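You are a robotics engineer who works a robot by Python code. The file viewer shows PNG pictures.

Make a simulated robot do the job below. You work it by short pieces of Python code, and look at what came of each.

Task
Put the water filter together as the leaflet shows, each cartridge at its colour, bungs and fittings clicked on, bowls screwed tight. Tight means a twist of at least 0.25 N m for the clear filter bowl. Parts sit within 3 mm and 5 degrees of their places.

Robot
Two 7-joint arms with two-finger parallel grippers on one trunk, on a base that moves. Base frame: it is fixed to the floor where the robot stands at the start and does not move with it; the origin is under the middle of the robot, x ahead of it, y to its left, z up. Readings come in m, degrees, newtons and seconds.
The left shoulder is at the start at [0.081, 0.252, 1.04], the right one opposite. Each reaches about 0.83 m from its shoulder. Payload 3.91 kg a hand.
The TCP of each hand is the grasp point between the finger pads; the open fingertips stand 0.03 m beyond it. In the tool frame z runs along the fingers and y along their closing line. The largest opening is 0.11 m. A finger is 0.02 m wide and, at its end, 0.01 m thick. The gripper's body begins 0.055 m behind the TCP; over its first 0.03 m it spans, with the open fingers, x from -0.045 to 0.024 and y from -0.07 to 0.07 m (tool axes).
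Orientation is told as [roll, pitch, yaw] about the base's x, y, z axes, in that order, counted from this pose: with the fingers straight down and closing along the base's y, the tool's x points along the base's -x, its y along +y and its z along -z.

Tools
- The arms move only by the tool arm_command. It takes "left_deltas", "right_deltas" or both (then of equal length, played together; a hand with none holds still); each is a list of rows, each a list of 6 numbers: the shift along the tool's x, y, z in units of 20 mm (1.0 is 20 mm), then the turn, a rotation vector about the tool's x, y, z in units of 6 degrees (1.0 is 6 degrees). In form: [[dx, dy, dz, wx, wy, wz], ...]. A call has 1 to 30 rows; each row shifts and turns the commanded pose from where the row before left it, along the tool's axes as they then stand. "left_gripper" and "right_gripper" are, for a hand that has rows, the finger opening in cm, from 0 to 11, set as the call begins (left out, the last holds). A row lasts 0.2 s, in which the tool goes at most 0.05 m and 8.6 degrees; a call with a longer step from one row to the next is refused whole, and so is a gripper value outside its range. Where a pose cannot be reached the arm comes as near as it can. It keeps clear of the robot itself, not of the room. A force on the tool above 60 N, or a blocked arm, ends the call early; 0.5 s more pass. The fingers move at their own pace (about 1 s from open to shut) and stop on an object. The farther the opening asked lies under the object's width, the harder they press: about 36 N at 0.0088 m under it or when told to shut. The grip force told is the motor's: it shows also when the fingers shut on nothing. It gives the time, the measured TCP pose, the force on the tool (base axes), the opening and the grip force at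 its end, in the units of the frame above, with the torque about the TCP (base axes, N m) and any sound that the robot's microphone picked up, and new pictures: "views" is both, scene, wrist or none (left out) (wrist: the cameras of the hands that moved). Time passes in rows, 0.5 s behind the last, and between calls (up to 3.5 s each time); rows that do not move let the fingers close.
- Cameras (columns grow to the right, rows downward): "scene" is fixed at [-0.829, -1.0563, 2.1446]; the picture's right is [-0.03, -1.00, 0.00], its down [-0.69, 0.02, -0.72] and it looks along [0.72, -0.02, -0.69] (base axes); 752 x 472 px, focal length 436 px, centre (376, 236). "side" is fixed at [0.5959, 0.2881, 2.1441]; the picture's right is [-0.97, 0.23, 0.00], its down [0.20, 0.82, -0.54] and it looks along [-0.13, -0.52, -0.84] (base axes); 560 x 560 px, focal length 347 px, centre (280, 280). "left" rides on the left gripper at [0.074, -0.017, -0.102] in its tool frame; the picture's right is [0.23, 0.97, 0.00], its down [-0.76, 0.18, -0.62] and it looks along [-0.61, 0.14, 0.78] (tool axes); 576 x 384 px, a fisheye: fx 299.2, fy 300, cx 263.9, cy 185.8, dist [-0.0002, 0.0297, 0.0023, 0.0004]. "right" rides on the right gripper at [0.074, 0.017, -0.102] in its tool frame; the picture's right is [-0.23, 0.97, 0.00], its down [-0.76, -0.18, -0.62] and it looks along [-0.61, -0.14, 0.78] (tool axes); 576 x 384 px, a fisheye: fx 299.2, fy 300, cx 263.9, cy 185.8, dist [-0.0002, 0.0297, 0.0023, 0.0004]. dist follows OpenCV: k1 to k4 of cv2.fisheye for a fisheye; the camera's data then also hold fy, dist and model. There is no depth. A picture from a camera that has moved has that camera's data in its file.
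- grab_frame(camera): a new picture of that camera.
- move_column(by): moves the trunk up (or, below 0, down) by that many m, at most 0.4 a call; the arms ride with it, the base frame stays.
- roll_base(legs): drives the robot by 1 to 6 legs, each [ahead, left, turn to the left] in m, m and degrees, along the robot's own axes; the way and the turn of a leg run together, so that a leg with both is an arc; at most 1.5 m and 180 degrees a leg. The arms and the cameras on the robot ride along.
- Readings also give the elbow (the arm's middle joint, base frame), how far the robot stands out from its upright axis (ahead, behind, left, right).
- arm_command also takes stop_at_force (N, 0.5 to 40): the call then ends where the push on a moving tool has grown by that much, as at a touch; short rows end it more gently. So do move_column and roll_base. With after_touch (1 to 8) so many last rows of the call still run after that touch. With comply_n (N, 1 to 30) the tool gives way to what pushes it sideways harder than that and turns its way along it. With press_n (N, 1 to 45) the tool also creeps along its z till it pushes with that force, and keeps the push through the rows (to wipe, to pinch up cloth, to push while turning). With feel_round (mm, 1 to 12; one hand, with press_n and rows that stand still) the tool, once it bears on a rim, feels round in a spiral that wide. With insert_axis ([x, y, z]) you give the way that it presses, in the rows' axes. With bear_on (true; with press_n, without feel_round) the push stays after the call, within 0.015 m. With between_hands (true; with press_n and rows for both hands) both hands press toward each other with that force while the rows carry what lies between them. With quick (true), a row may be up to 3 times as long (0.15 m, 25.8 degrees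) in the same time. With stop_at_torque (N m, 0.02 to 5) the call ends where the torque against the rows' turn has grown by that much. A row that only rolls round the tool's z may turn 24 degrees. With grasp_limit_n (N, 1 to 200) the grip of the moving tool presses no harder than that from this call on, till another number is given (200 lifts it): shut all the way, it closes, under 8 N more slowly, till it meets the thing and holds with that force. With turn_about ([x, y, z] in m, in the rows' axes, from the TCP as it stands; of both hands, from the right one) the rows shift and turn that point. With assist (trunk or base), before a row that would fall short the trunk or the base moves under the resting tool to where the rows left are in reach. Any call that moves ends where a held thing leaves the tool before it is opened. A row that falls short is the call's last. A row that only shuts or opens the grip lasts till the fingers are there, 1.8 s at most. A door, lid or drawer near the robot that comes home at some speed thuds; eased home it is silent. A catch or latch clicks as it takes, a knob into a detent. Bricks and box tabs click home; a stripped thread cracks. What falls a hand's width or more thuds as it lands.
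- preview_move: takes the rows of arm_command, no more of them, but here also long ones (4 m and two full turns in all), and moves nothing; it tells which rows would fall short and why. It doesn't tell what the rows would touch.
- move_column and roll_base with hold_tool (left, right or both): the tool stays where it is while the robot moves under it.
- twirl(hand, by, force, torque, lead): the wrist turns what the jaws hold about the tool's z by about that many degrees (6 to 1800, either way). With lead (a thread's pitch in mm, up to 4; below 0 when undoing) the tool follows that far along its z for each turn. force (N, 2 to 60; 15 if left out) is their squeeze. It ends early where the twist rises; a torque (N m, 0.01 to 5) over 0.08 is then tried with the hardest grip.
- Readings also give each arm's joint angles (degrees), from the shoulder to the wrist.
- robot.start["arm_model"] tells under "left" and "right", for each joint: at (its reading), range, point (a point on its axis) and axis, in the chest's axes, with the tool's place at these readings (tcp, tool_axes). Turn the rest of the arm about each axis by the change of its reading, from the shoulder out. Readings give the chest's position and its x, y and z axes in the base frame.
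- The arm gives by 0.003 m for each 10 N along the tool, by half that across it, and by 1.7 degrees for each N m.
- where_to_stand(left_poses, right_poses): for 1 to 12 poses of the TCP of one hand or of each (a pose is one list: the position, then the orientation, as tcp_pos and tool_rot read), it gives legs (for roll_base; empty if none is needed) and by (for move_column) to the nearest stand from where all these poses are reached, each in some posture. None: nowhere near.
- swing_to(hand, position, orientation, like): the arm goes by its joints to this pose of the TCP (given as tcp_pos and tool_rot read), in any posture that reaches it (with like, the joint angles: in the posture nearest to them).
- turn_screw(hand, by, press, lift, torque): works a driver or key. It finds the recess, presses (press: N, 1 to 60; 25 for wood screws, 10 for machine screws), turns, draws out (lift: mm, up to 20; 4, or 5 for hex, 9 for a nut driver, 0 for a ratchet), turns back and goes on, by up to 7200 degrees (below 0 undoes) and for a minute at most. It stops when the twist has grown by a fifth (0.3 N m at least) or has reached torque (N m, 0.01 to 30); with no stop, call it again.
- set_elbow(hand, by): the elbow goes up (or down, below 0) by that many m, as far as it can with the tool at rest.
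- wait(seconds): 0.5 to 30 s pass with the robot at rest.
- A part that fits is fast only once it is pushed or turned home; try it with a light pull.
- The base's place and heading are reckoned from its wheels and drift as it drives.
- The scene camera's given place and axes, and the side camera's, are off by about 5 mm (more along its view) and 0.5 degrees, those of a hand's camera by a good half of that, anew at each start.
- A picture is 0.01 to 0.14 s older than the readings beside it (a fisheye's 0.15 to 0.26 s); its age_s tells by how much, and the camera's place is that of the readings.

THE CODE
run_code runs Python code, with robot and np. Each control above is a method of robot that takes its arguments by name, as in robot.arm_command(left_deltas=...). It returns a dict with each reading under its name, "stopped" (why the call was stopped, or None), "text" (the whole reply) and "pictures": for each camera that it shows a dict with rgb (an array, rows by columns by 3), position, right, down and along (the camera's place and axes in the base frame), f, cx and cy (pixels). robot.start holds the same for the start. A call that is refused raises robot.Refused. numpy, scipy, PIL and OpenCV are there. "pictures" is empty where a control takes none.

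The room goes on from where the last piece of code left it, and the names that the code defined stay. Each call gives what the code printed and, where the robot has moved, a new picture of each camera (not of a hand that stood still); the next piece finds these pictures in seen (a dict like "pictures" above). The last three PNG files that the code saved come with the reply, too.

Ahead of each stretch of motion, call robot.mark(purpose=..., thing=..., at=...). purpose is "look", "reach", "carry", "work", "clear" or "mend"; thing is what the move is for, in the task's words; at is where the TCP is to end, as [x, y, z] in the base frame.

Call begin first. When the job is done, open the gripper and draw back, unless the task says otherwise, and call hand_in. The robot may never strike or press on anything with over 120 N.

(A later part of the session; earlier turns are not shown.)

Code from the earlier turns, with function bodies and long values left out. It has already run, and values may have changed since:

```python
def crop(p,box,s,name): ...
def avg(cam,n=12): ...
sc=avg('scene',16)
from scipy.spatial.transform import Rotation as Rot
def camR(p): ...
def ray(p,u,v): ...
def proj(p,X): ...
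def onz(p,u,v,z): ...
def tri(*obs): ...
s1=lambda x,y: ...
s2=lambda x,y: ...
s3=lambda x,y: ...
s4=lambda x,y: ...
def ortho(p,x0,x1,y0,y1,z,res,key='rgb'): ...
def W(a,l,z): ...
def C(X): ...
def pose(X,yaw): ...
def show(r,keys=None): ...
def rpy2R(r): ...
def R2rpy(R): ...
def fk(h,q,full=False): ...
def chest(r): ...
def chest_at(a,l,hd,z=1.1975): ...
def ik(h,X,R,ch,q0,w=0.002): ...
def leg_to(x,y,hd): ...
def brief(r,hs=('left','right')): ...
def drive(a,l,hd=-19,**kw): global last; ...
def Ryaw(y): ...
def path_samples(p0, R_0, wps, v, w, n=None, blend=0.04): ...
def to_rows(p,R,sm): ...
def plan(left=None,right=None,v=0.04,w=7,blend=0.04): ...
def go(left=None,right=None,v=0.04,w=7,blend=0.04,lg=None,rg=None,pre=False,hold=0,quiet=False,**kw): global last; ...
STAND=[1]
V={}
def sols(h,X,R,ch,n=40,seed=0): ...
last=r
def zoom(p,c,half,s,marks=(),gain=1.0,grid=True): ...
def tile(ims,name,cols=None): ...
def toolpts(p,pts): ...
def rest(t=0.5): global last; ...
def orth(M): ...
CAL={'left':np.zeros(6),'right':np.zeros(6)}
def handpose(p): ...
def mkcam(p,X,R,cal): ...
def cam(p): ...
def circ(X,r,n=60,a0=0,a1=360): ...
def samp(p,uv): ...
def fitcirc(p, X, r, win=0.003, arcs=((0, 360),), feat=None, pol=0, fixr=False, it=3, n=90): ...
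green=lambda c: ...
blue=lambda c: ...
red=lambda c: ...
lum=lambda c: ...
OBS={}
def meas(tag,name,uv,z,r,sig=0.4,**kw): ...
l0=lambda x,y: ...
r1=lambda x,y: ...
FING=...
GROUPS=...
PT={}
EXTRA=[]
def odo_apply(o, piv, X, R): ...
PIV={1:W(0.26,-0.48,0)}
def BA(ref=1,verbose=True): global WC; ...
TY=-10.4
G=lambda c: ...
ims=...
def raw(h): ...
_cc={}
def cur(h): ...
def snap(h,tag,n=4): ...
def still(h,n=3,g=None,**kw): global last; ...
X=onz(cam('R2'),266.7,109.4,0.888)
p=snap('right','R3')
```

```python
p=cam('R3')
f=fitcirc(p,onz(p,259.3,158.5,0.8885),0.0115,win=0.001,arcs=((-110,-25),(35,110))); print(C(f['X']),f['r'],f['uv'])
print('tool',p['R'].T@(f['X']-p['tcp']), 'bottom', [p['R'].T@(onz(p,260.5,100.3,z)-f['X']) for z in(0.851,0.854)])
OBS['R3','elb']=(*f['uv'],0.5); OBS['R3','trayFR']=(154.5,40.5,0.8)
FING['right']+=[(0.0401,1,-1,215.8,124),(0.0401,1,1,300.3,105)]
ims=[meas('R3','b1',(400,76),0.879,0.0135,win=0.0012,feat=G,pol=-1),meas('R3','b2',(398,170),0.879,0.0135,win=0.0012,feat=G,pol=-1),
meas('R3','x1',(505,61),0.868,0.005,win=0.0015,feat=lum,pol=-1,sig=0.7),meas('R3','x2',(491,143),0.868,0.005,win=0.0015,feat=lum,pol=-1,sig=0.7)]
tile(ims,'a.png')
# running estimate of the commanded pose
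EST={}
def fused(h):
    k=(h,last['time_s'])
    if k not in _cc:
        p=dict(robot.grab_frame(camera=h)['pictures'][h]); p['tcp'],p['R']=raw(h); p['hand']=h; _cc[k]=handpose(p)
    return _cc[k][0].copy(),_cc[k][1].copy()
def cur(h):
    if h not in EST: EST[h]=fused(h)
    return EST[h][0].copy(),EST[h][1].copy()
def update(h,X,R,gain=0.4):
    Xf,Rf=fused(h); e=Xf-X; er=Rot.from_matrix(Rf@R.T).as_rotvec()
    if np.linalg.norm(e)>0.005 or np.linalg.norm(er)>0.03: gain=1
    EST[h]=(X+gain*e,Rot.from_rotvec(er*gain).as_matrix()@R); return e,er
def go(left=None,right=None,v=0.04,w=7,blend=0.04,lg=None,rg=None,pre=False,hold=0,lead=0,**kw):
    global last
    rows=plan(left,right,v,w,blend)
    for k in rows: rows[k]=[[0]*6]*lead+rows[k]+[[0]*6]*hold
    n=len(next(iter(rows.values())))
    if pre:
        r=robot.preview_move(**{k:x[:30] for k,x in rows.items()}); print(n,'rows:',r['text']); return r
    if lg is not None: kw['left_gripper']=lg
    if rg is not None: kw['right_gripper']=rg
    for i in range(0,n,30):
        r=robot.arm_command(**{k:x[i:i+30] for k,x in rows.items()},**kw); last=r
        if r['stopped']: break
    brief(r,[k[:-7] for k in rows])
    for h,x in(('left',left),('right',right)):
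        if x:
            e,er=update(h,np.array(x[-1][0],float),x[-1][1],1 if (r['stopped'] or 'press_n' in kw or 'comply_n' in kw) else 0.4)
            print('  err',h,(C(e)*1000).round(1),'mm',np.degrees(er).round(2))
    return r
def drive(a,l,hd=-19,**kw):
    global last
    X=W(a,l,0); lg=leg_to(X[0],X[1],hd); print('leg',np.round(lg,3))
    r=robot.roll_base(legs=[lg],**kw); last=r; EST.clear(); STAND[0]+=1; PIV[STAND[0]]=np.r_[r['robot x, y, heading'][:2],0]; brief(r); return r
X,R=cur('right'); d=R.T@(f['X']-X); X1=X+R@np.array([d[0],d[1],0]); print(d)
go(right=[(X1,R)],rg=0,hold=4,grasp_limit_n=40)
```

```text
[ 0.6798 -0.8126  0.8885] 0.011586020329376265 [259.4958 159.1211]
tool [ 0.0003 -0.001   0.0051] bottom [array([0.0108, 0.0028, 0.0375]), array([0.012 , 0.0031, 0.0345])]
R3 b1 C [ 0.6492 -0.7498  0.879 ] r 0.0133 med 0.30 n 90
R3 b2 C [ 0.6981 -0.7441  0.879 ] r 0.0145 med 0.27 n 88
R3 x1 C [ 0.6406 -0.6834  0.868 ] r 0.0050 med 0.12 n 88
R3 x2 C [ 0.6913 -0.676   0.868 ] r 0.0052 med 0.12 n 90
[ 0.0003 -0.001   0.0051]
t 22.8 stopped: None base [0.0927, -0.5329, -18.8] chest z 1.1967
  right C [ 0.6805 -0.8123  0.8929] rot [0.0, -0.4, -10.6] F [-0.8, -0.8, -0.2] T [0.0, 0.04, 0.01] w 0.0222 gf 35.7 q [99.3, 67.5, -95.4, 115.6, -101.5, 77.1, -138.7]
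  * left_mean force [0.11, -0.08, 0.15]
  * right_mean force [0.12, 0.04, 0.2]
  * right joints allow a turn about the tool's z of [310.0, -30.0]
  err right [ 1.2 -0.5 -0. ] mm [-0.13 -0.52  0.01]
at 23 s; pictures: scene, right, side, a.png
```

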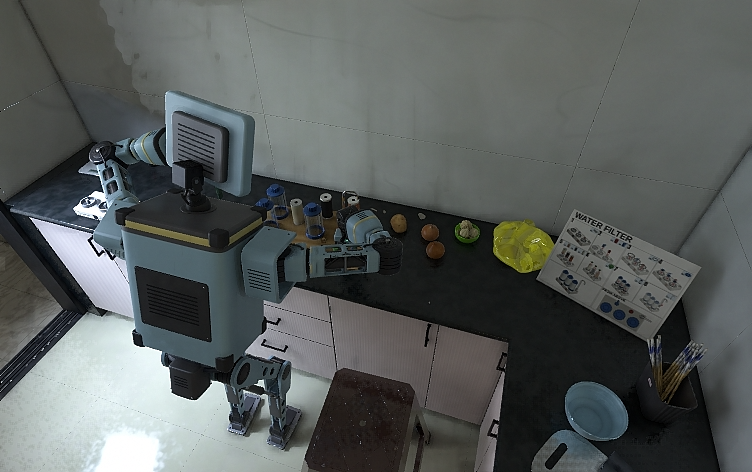

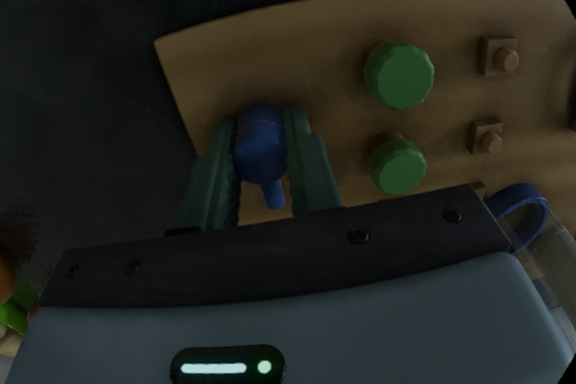

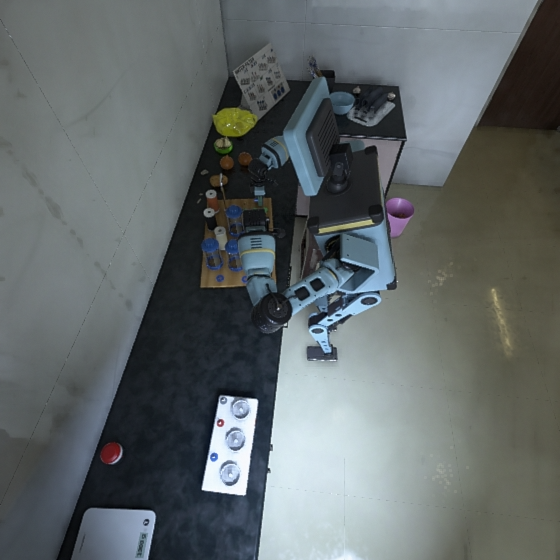

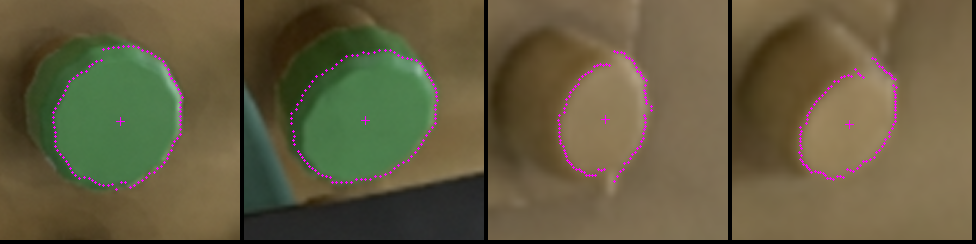

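```python
del OBS['R3','b2']
robot.mark(purpose='carry',thing='blue elbow fitting',at=[float(x) for x in W(0.6875,0.362,0.93)])
X,R=cur('right')
go(right=[(X+[0,0,0.05],R),(W(0.655,-0.77,1.09),Ryaw(-19))],v=0.03,blend=0.02)
p=snap('right','R4')
print(last['right_grip_width'])
if last['right_grip_width']>0.02: drive(0.27,0.40)
snap('left','L2'); snap('right','R5')
tile([zoom(V['R4'],(262,150),(60,70),6,gain=1.8),zoom(V['R5'],(262,150),(60,70),6,gain=1.8)],'a.png')
```

```text
t 25.1 stopped: None base [0.0927, -0.5329, -18.8] chest z 1.1965
  right C [ 0.6557 -0.7706  1.0905] rot [0.3, -0.1, -19.3] F [-0.4, 0.3, -0.8] T [0.01, 0.0, 0.01] w 0.0222 gf 35.7 q [120.1, 65.3, -83.3, 123.1, -78.4, 100.1, -120.7]
  * right joints allow a turn about the tool's z of [290.0, -50.0]
  err right [ 0.1 -0.7  0.7] mm [ 0.19 -0.18 -0.26]
0.0222
leg [ 0.01   0.874 -0.2  ]
t 36.3 stopped: stopped in leg 1: the robot was blocked (the scanner: something stands in an arm's way); the commanded pose is now the measured one base [0.3605, 0.19, -19.3] chest z 1.1958
  left C [0.626  0.4968 1.1391] rot [0.0, -0.1, -19.5] F [0.7, -1.1, 0.1] T [-0.02, -0.01, 0.01] w 0.1097 gf 0.0 q [130.5, 51.7, -83.6, 128.6, -66.7, 99.0, -100.6]
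  right C [ 0.6699 -0.006   1.0899] rot [0.3, -0.1, -19.5] F [0.5, 0.9, -0.8] T [-0.04, -0.04, -0.04] w 0.0222 gf 35.8 q [120.1, 65.4, -83.4, 123.2, -78.5, 100.1, -120.7]
  * stops so far 1
  * stopped in leg 1 the robot was blocked (the scanner: something stands in an arm's way); the commanded pose is now the measured one
at 36 s; pictures: scene, right, left, side, a.png
```

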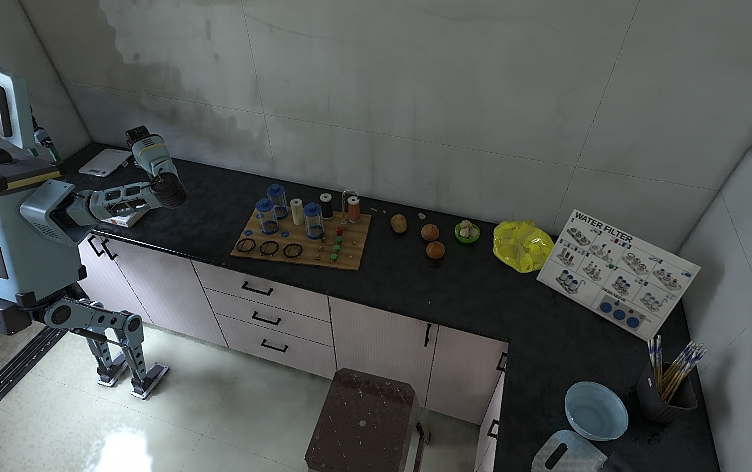

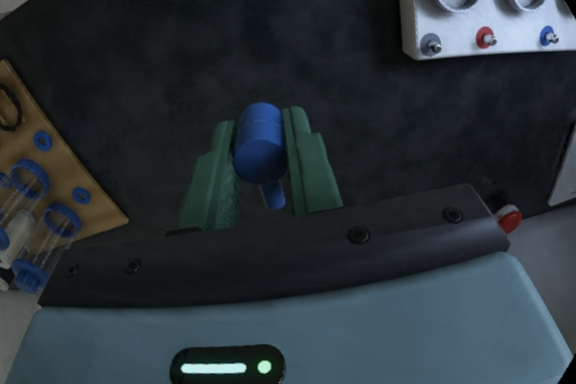

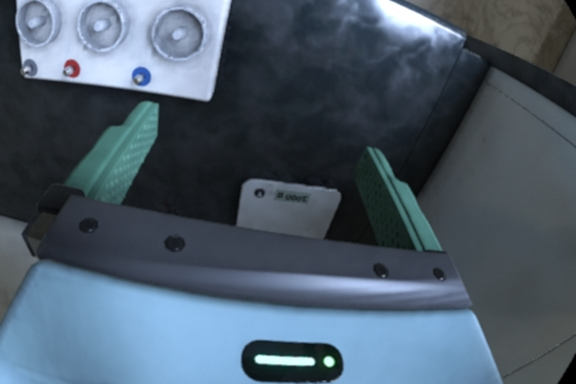

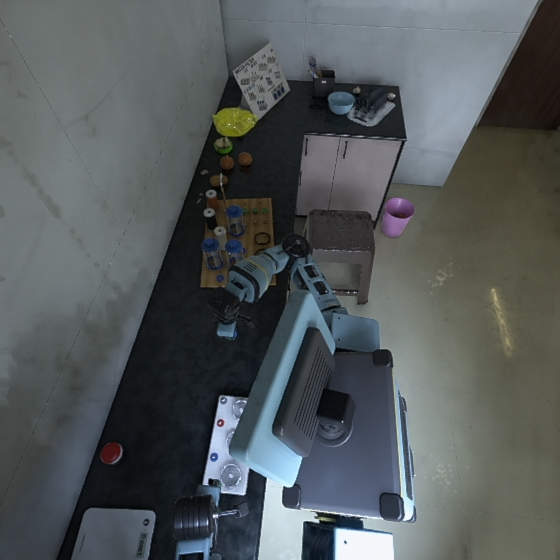

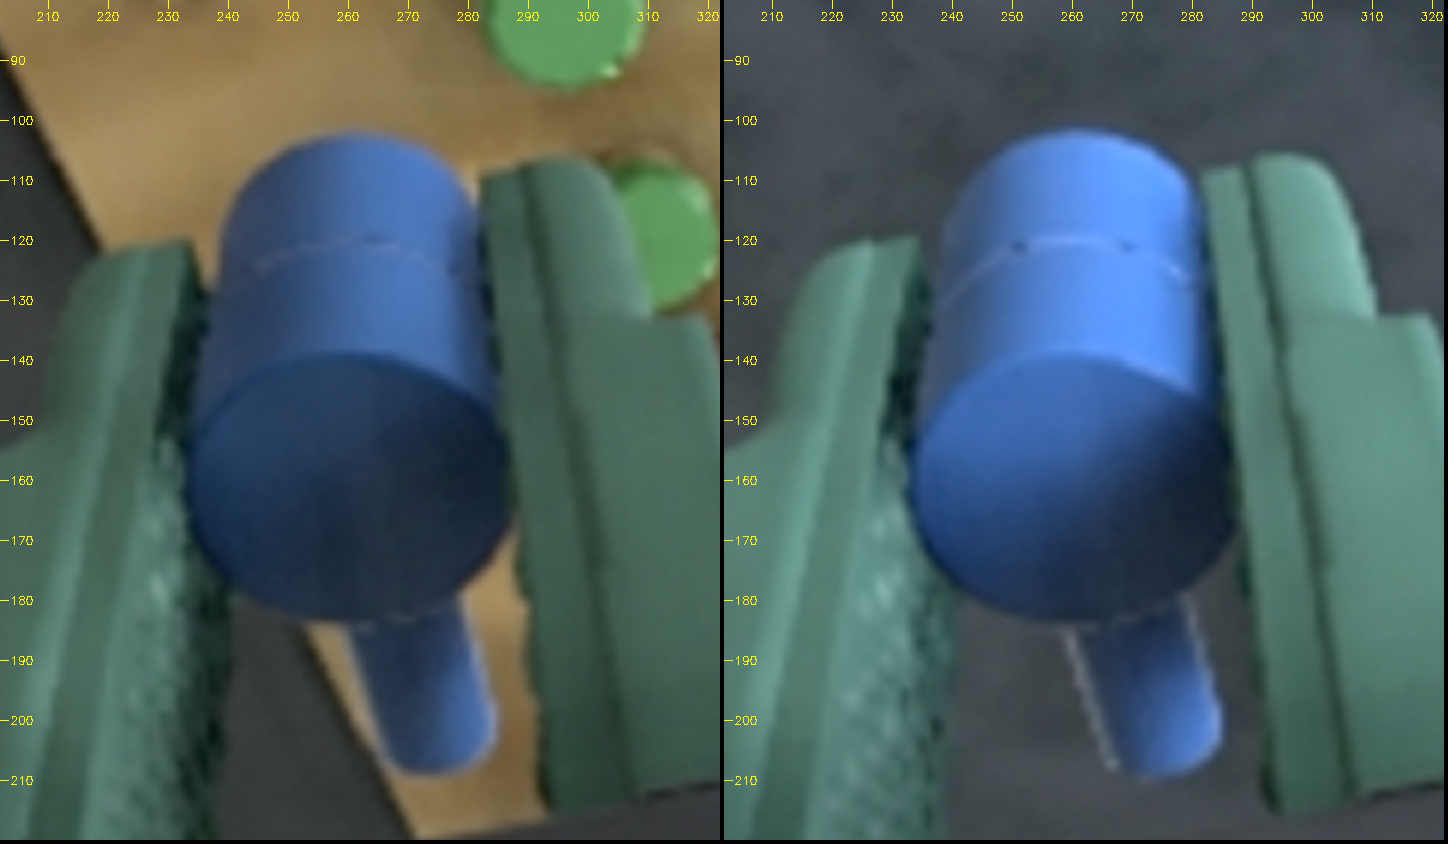

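```python
print(last['text'])
pL=cam('L2')
for uv in [(490,68),(450,150),(422,198),(465,38)]: print('L2',uv,C(onz(pL,*uv,0.845)))
for uv in [(92,141),(45,172),(5,203)]: print('sc',C(onz(sc,*uv,0.845)))
print('elbow',C(last['left_elbow']))
tile([zoom(V['L2'],(460,120),(115,115),4,gain=1.5),zoom(sc,(80,190),(80,100),4,gain=2)],'a.png')
tile([zoom(V['L2'],(125,55),(120,55),6,gain=1.0)],'b.png'); tile([zoom(V['R5'],(485,35),(90,35),8,gain=1.0)],'c.png')
```

```text
time_s: 36.3
left_tcp_pos: [0.7536, 0.2659, 1.1391]
left_tool_rot: [0.0, -0.1, -19.5]
left_contact_force: [0.7, -1.1, 0.1]
left_torque: [-0.02, -0.01, 0.01]
left_grip_width: 0.1097
left_grip_force: 0.0
left_joint angles: [130.5, 51.7, -83.6, 128.6, -66.7, 99.0, -100.6]
left_elbow: [0.7731, 0.5666, 1.2705]
right_tcp_pos: [0.6314, -0.2238, 1.0899]
right_tool_rot: [0.3, -0.1, -19.5]
right_contact_force: [0.5, 0.9, -0.8]
right_torque: [-0.04, -0.04, -0.04]
right_grip_width: 0.0222
right_grip_force: 35.8
right_joint angles: [120.1, 65.4, -83.4, 123.2, -78.5, 100.1, -120.7]
right_elbow: [0.3783, -0.3929, 1.2204]
trunk travel left (down, up): [-0.448, 0.067]
robot x, y, heading: [0.3605, 0.19, -19.3]
stands out: [0.442, 0.28, 0.561, 0.61]
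chest position: [0.3874, 0.1779, 1.1958]
chest axes: [[0.8812, -0.3091, -0.3577], [0.331, 0.9436, 0.0], [0.3375, -0.1184, 0.9339]]
stops so far: 1
stopped in leg 1: the robot was blocked (the scanner: something stands in an arm's way); the commanded pose is now the measured one
L2 (490, 68) [0.5523 0.8496 0.845 ]
L2 (450, 150) [0.7119 0.8574 0.845 ]
L2 (422, 198) [0.8256 0.8615 0.845 ]
L2 (465, 38) [0.5296 0.7785 0.845 ]
sc [1.115  0.8579 0.845 ]
sc [0.8053 0.8687 0.845 ]
sc [0.5549 0.8465 0.845 ]
elbow [0.5465 0.7874 1.2705]
at 36 s; pictures: a.png, b.png, c.png
```

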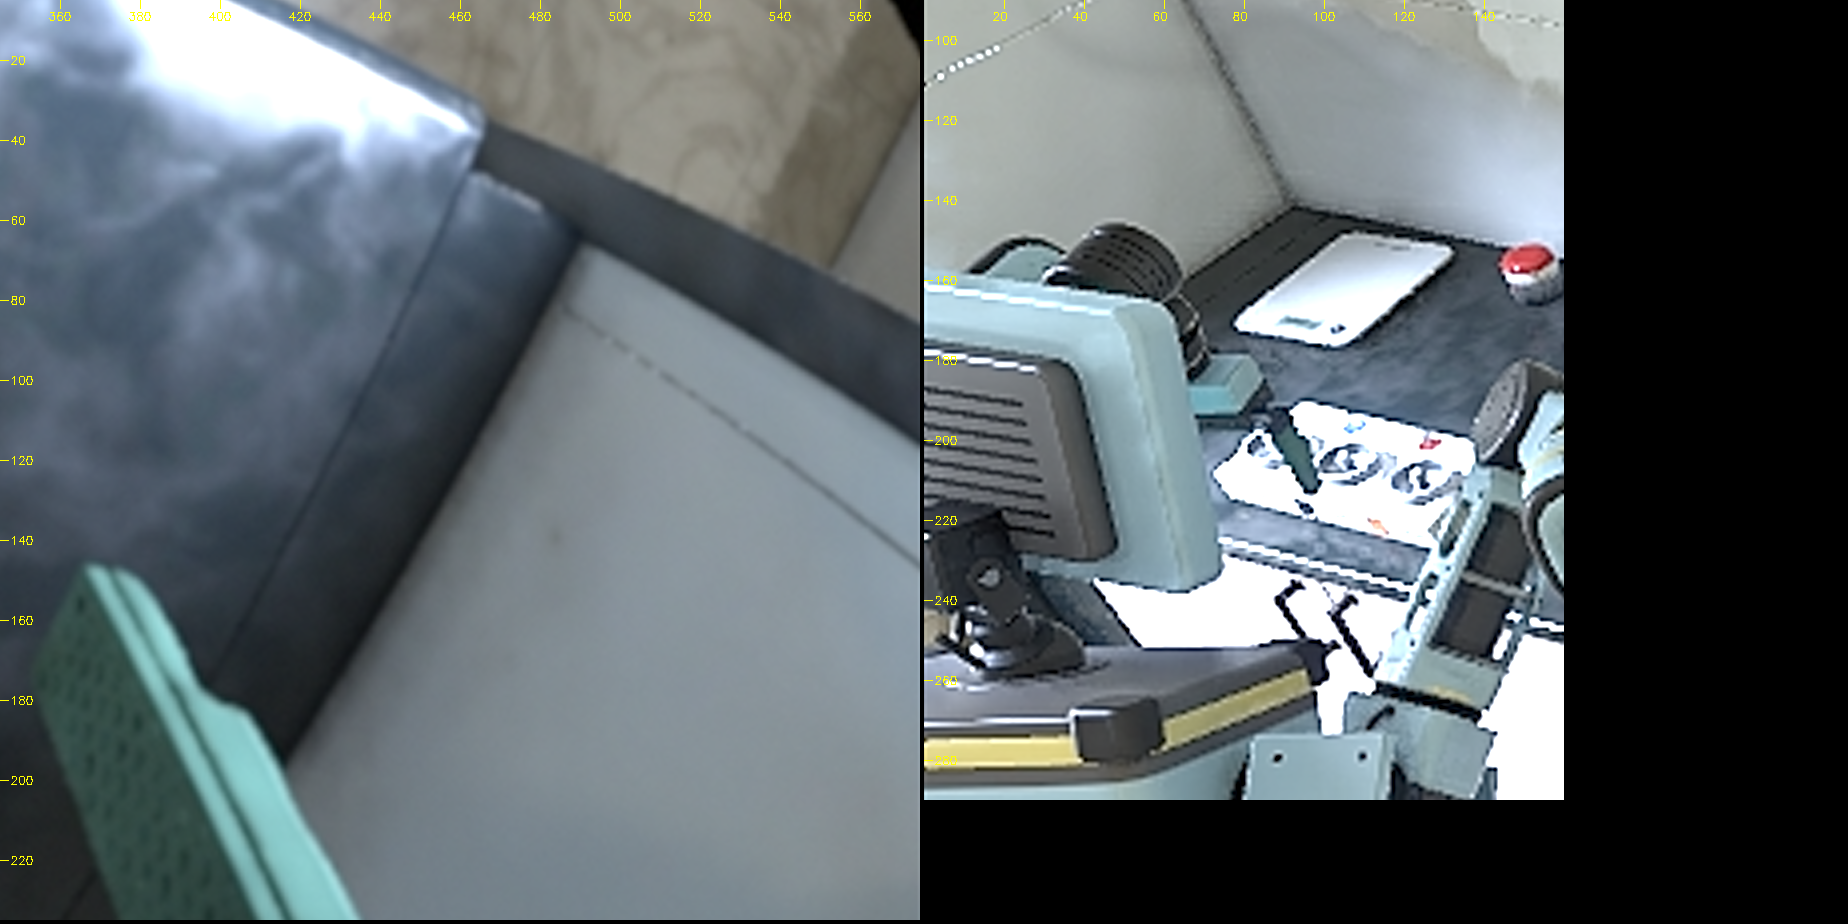

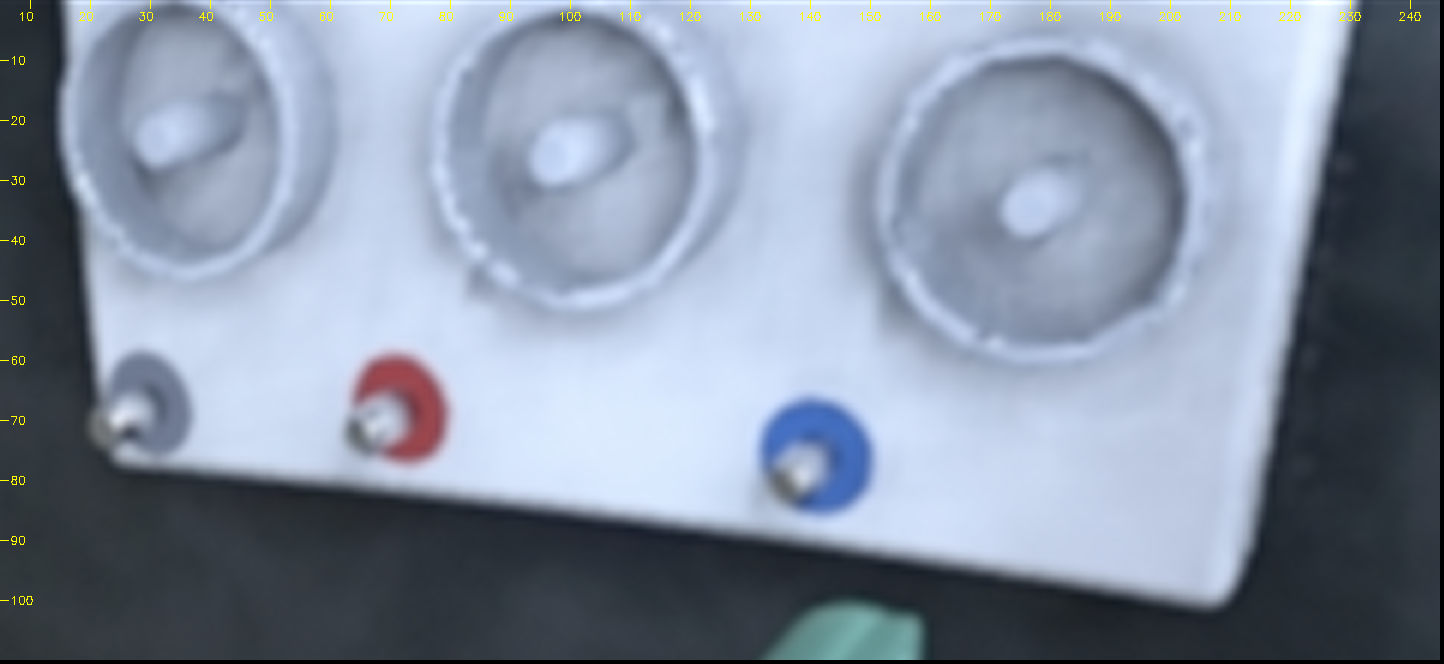

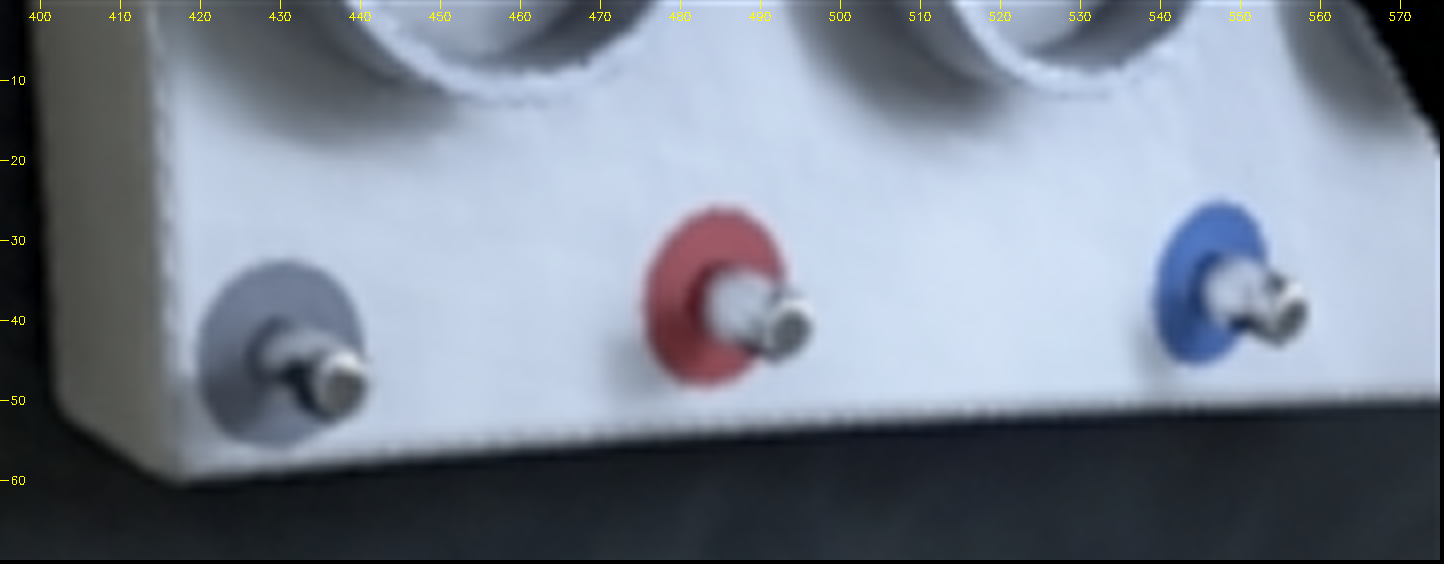

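```python
nred=lambda c:c[...,2]-c[...,0]
ims=[]
ims+=[meas('L2','sblue',(141.3,76),0.889,0.012,win=0.002,arcs=((20,290),),feat=lambda c:c[...,0],pol=1),
meas('L2','sred',(71.7,68),0.889,0.012,win=0.002,arcs=((10,260),),feat=G,pol=1),
meas('L2','sgrey',(29.8,67.2),0.889,0.012,win=0.002,arcs=((10,240),),feat=lum,pol=1),
meas('R5','sblue',(546,35.3),0.889,0.012,win=0.002,arcs=((125,375),),feat=lambda c:c[...,0],pol=1),
meas('R5','sred',(484.5,37),0.889,0.012,win=0.002,arcs=((115,375),),feat=G,pol=1),
meas('R5','sgrey',(430,44.3),0.889,0.012,win=0.002,arcs=((100,360),),feat=lum,pol=1)]
for nm,uv in [('n1',(178.8,33.5)),('n2',(100.7,24.5))]:
    ims+=[meas('L2',nm,uv,0.908,0.0305,win=0.0025,feat=lum,pol=1,arcs=((60,230),),sig=0.8)]; del OBS['L2',nm]
OBS['L2','p1']=(176.3,34.8,0.5); OBS['L2','p2']=(97.5,26,0.5); OBS['L2','p3']=(31.3,23.7,0.6)
OBS['sd','p1']=(*s4(365,813)[1:],0.6); OBS['sd','p2']=(*s4(412,502)[1:],0.6); OBS['sd','p3']=(*s4(461,222)[1:],0.6)
OBS['L2','tblue']=(136.3,80.7,0.5); OBS['L2','tred']=(65.3,71.8,0.5); OBS['R5','tblue']=(556,39.8,0.5); OBS['R5','tred']=(494,41,0.5); OBS['R5','tgrey']=(438,48.6,0.5); OBS['L2','tgrey']=(22.3,71.5,0.7)
GROUPS+=[['p1','p2','p3'],['tblue','tred','tgrey']]
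for c in('blue','red','grey'): EXTRA.append(lambda g,c=c:(g('t'+c)-g('s'+c))[:2]/0.0002)
tile(ims,'a.png',4)
# tray points seen from both stands
tile([zoom(V['R5'],(70,170),(70,115),5,gain=1.8)],'b.png')
BA(verbose=['sblue','sred','sgrey','tblue','p1','p2','p3','elb','trayFR'])
```

```text
L2 sblue C [0.6889 0.3532 0.889 ] r 0.0130 med 0.14 n 67
L2 sred C [0.688  0.2494 0.889 ] r 0.0129 med 0.23 n 62
L2 sgrey C [0.6914 0.1752 0.889 ] r 0.0130 med 0.18 n 57
R5 sblue C [0.6906 0.3558 0.889 ] r 0.0134 med 0.21 n 62
R5 sred C [0.6893 0.2505 0.889 ] r 0.0133 med 0.17 n 65
R5 sgrey C [0.6922 0.1757 0.889 ] r 0.0133 med 0.13 n 65
L2 n1 C [0.6248 0.4005 0.908 ] r 0.0285 med 0.15 n 42
L2 n2 C [0.6237 0.3036 0.908 ] r 0.0283 med 0.20 n 42
fingers right [-0.8  0.3 -0.3  0.7  0.1  0.2  0.5 -1.   0.5 -0.2  1.1  0.4 -0.8 -0.3  1.4 -1.1 -1.6  0.2]
fingers left [-0.1 -0.2  0.3 -0.6 -0.4  0.3  0.1  0.2]
left shift mm [ 0.1 -0.  -1.3] rot deg [ 0.09 -0.23 -0.13] sd [0.5 0.5 0.9]
right shift mm [-5.8 -0.8  1.9] rot deg [ 0.25 -0.09 -0.2 ] sd [0.7 0.5 0.9]
fg [-0.0003 -0.0003] o0 [ 0.0004  0.0021 -0.0017] {2: array([0.0012, 0.0035, 0.0014])} cost 56.263499351013415 n 357
big: {('sd', 'p2'): array([0.3, 2. ]), ('sd', 'p3'): array([-0.6,  1.7]), ('L2', 'p3'): array([-2.9, -0.1])}
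sblue [0.6889 0.3577 0.8907] [3.9 3.4 1.8]
sred [0.6878 0.2539 0.8907] [3.6 3.3 1.8]
sgrey [0.6913 0.1794 0.8906] [3.5 3.3 1.8]
tblue [0.6889 0.3577 0.9079] [3.9 3.4 1.7]
p1 [0.6204 0.409  0.934 ] [ 4.6  4.1 11.9]
p2 [0.6191 0.3179 0.9343] [ 3.8  6.8 11.9]
p3 [0.6192 0.222  0.9345] [ 4.1  9.7 11.9]
elb [ 0.6807 -0.8133  0.8888] [1.4 0.8 2.2]
trayFR [ 0.6314 -0.8592  0.8539] [1.1 1.1 2.3]
at 36 s; pictures: a.png, b.png
```

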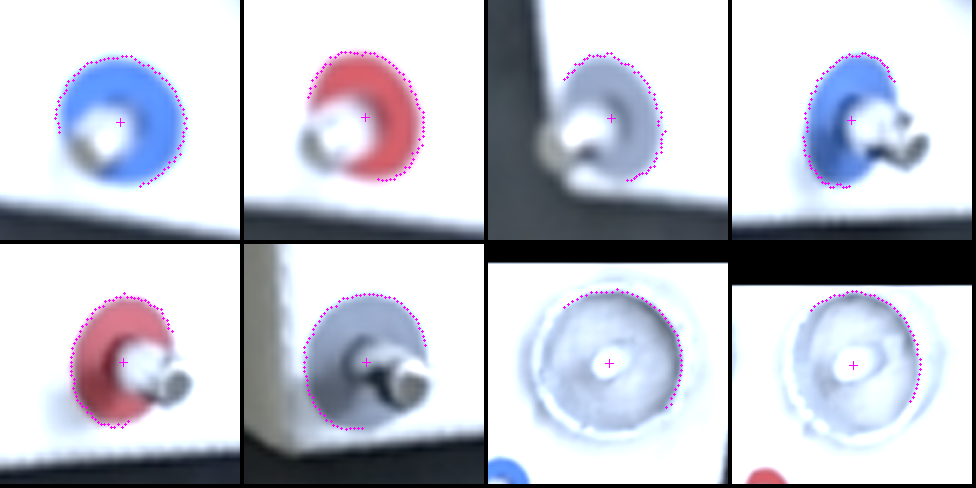

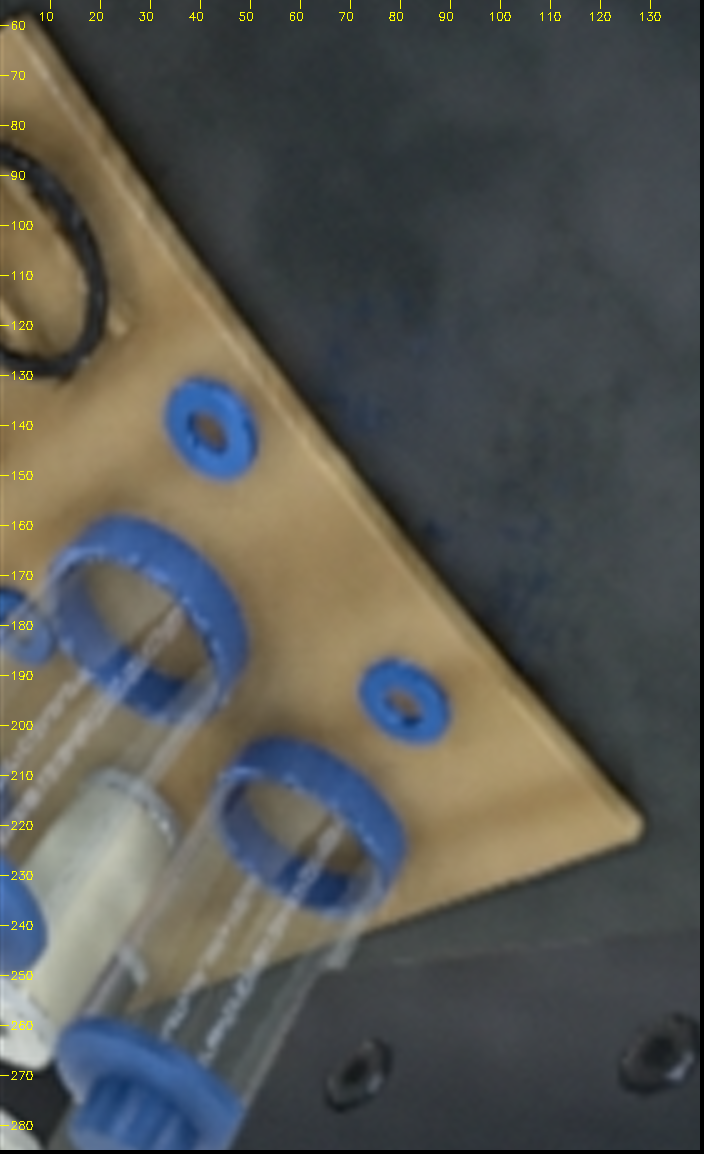

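```python
OBS['R5','g1']=(42.3,140.5,0.7); OBS['R5','g2']=(81,195,0.7); OBS['R5','trayBL']=(127.3,222,1.0)
p=cam('R5'); Xb=onz(p,*OBS['R5','tblue'][:2],0.9079); print(C(Xb))
Lw=[(W(0.76,0.50,1.12),Ryaw(-19)),(W(0.82,0.57,1.10),Ryaw(-19))]
Rw=[(W(0.675,0.22,1.06),Ryaw(-19.5)),(np.r_[Xb[:2],0.985],Ryaw(-19.6))]
r=go(left=Lw,right=Rw,pre=True,v=0.035)
if 'short' not in r['text']:
    go(left=Lw,right=Rw,v=0.035); print(C(last['left_elbow']),last['stands out'])
    snap('right','R6'); snap('left','L3')
    tile([zoom(V['R6'],(230,110),(220,110),3.5,gain=1.0)],'a.png')
```

```text
[0.6904 0.3535 0.9079]
13 rows: every row is in reach
t 39.4 stopped: None base [0.3605, 0.19, -19.3] chest z 1.1978
  left C [0.8204 0.5706 1.0995] rot [0.0, 0.2, -18.9] F [0.6, -1.2, 0.6] T [0.02, -0.01, 0.02] w 0.1097 gf 0.2 q [121.6, 44.9, -89.2, 88.0, -82.4, 98.9, -135.9]
  right C [0.6897 0.354  0.9842] rot [-0.1, -0.1, -19.5] F [0.5, -0.3, 0.2] T [-0.02, -0.02, -0.01] w 0.0222 gf 36.1 q [110.9, 4.1, -92.9, 94.6, -90.2, 87.2, -89.3]
  * left joints allow a turn about the tool's z of [30.0, -310.0]
  * right joints allow a turn about the tool's z of [260.0, -80.0]
  * stops so far 1
  err left [0.3 0.5 0.2] mm [0.09 0.24 0.1 ]
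  err right [-0.7  0.5 -0.5] mm [-0.11 -0.05  0.13]
[0.5829 0.7595 1.2399] [0.592, 0.28, 0.534, 0.317]
at 39 s; pictures: scene, right, left, side, a.png
```

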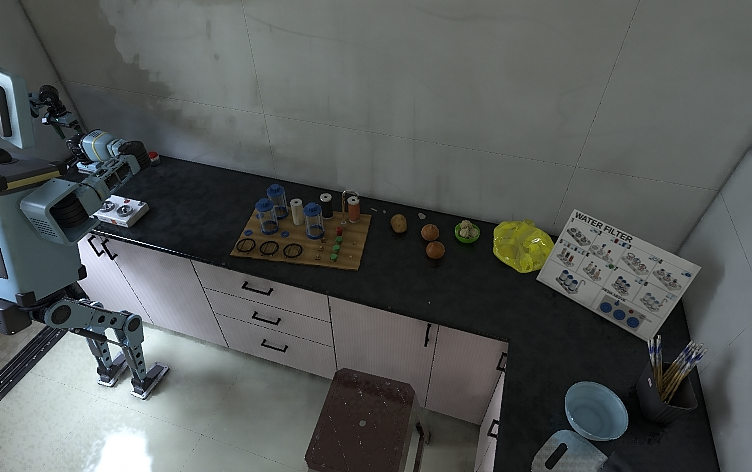

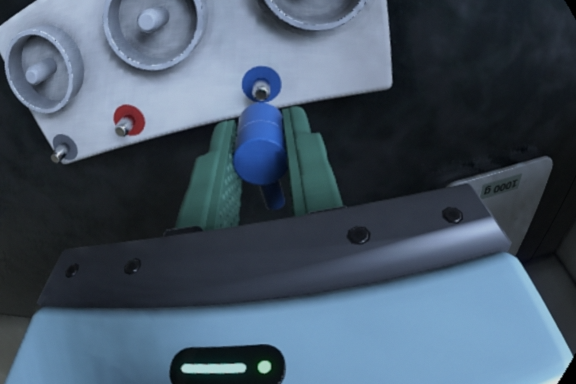

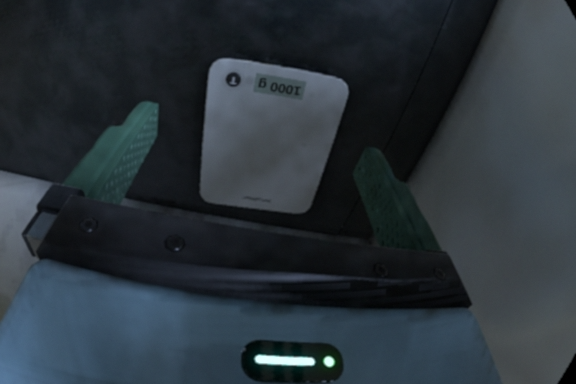

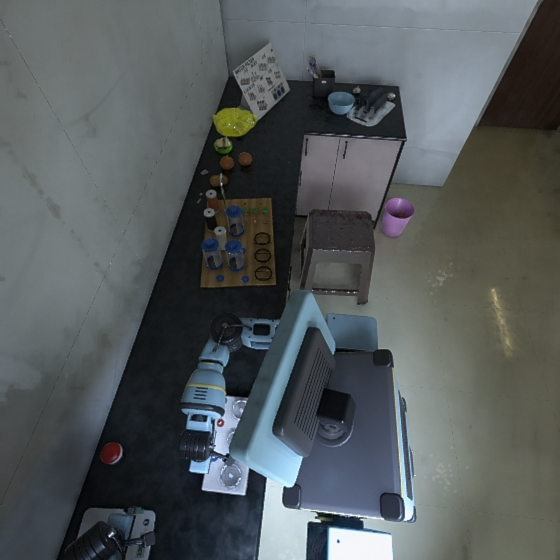

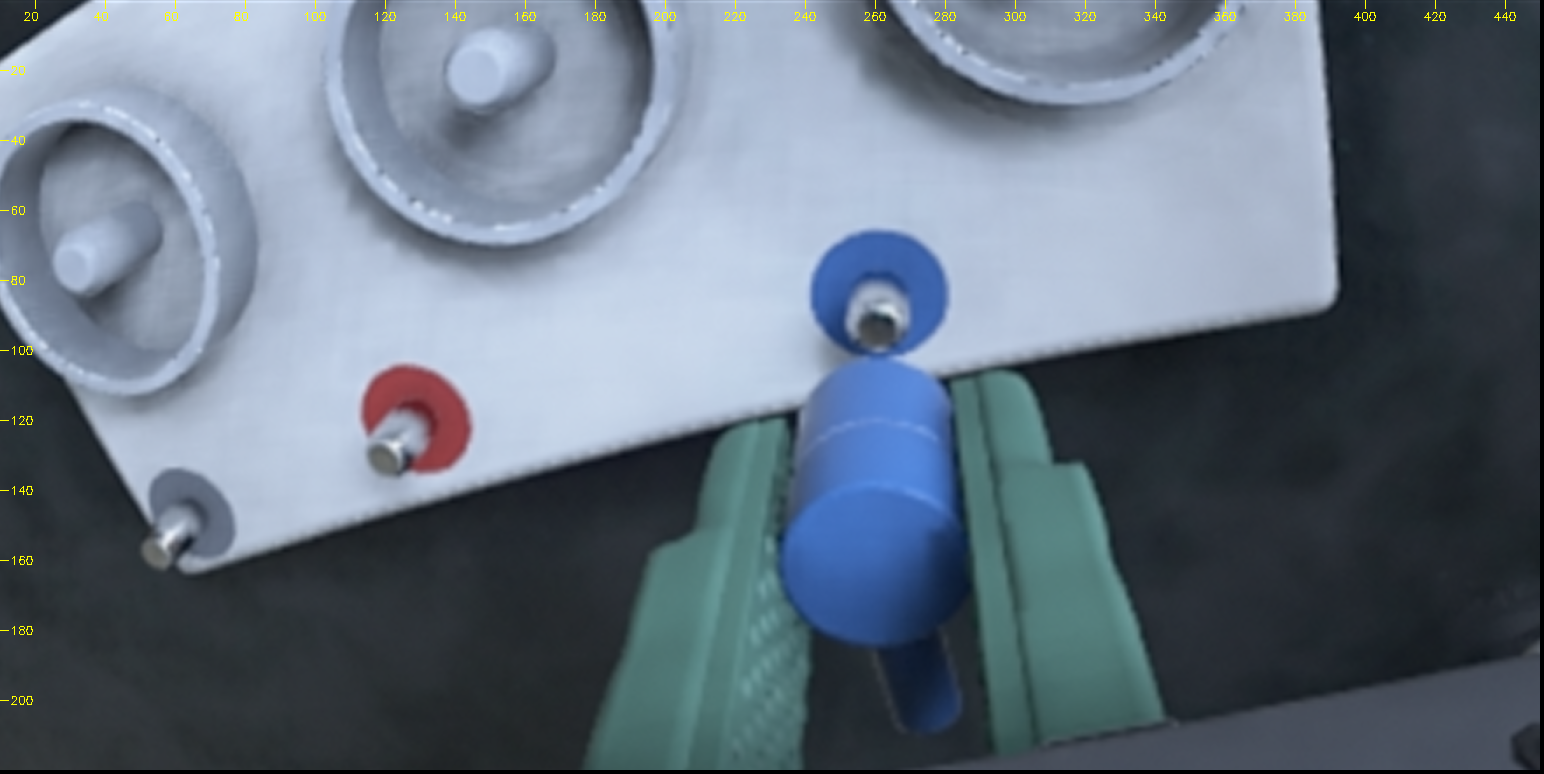

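```python
R_=lambda c:c[...,0]
ims=[meas('R6','sblue',(261.3,84),0.8905,0.013,win=0.0015,arcs=((35,325),),feat=R_,pol=1),
meas('R6','sred',(129,119.5),0.8905,0.013,win=0.0015,arcs=((0,255),),feat=G,pol=1),
meas('R6','sgrey',(65,147),0.8905,0.013,win=0.0015,arcs=((0,240),),feat=lum,pol=1)]
OBS['R6','tblue']=(261,93.8,0.5); OBS['R6','tred']=(120.3,130.8,0.5); OBS['R6','tgrey']=(54.5,157.5,0.6)
OBS['R6','p2']=(144.7,21.5,0.7); OBS['R6','p3']=(31,76,0.8)
OBS['L2','p3']=(30.5,24,0.8)
for k in('p1','p2','p3'): OBS['sd',k]=(*OBS['sd',k][:2],1.0)
BA(verbose=['sblue','sred','sgrey','tblue','p1','p2','p3'])
p=WC['R6']
m=[]
for k in('p2','p3'):
    X=PT[k]
    for z,rr in((0.908,0.032),(0.908,0.0285),(0.890,0.032),(0.890,0.0285),(0.890,0.006),(X[2],0.0045)): m.append(proj(p,circ([X[0],X[1],z],rr,40)))
tile([zoom(p,(110,60),(110,60),7,marks=m)],'b.png')
def toolcam(p): return mkcam(p,np.zeros(3),np.diag([-1.,1,-1]),CAL[p['hand']])   # frame: x forward(-tool x), y = tool y, z up
pt=toolcam(V['R6'])
for z in(-0.004,-0.005,-0.006):
    f=fitcirc(pt,onz(pt,259.7,161,z),0.0115,win=0.001,arcs=((-90,-20),(50,110),(160,240))); print(z,f['X'],f['r'],f['med'])
for z in(-0.038,-0.040,-0.042):
    g=fitcirc(pt,[0,0,z],0.0115,win=0.0015,arcs=((150,260),),fixr=True,feat=R_,pol=1); print(z,g['X'],g['med'])
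a=onz(pt,(260.3+279.3)/2,(186+181.5)/2,-0.013); b=onz(pt,(265.8+284.5)/2,(205+200.5)/2,-0.013); print('spout',np.degrees(np.arctan2(*(b-a)[[1,0]])),np.degrees(np.arctan2(*(b-f['X'])[[1,0]])))
tile(ims+[zoom(pt,(260,140),(40,75),5,marks=[f['pts'],g['pts']])],'a.png')
```

```text
R6 sblue C [0.688  0.3535 0.8905] r 0.0133 med 0.07 n 72
R6 sred C [0.6868 0.2498 0.8905] r 0.0132 med 0.06 n 63
R6 sgrey C [0.6899 0.1761 0.8905] r 0.0132 med 0.13 n 60
fingers right [-0.7  0.1 -0.3  0.6  0.   0.4  0.4 -0.7  0.5 -0.3  1.1  0.5 -0.8 -0.2  1.4 -1.1 -1.6  0.3]
fingers left [-0.1 -0.1  0.2 -0.4 -0.4  0.3  0.2  0.2]
left shift mm [-0.2  0.1 -1.2] rot deg [-0.05 -0.21 -0.19] sd [0.5 0.4 0.8]
right shift mm [-6.2 -0.7  1.8] rot deg [ 0.05 -0.05 -0.08] sd [0.6 0.4 0.9]
fg [-0.0002 -0.    ] o0 [ 0.0001  0.0052 -0.001 ] {2: array([ 0.0017,  0.0103, -0.0037])} cost 42.868939676292996 n 385
big: {}
sblue [0.6867 0.3622 0.8896] [3.7 2.3 1.2]
sred [0.6851 0.2581 0.8896] [3.3 2.2 1.2]
sgrey [0.6881 0.1838 0.8896] [3.  2.1 1.1]
tblue [0.6867 0.3622 0.9069] [3.7 2.3 1.2]
p1 [0.6232 0.4087 0.9114] [4.1 2.4 3.1]
p2 [0.6215 0.3099 0.9114] [3.6 2.5 3.1]
p3 [0.6204 0.2118 0.9114] [3.3 3.3 3.1]
-0.004 [ 0.0007 -0.0007 -0.004 ] 0.011771197391746317 0.4157696093751006
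-0.005 [ 0.0015 -0.001  -0.005 ] 0.011962318829707922 0.40779353060793433
-0.006 [ 0.0022 -0.0012 -0.006 ] 0.012065551151829943 0.38196840416821093
-0.038 [-0.0006 -0.0006 -0.038 ] 0.061503527879145856
-0.04 [ 0.0001 -0.0008 -0.04  ] 0.07309478485622613
-0.042 [ 0.0009 -0.0011 -0.042 ] 0.11641921226622584
spout 0.002661637629471885 0.836485271812444
at 39 s; pictures: b.png, a.png
```

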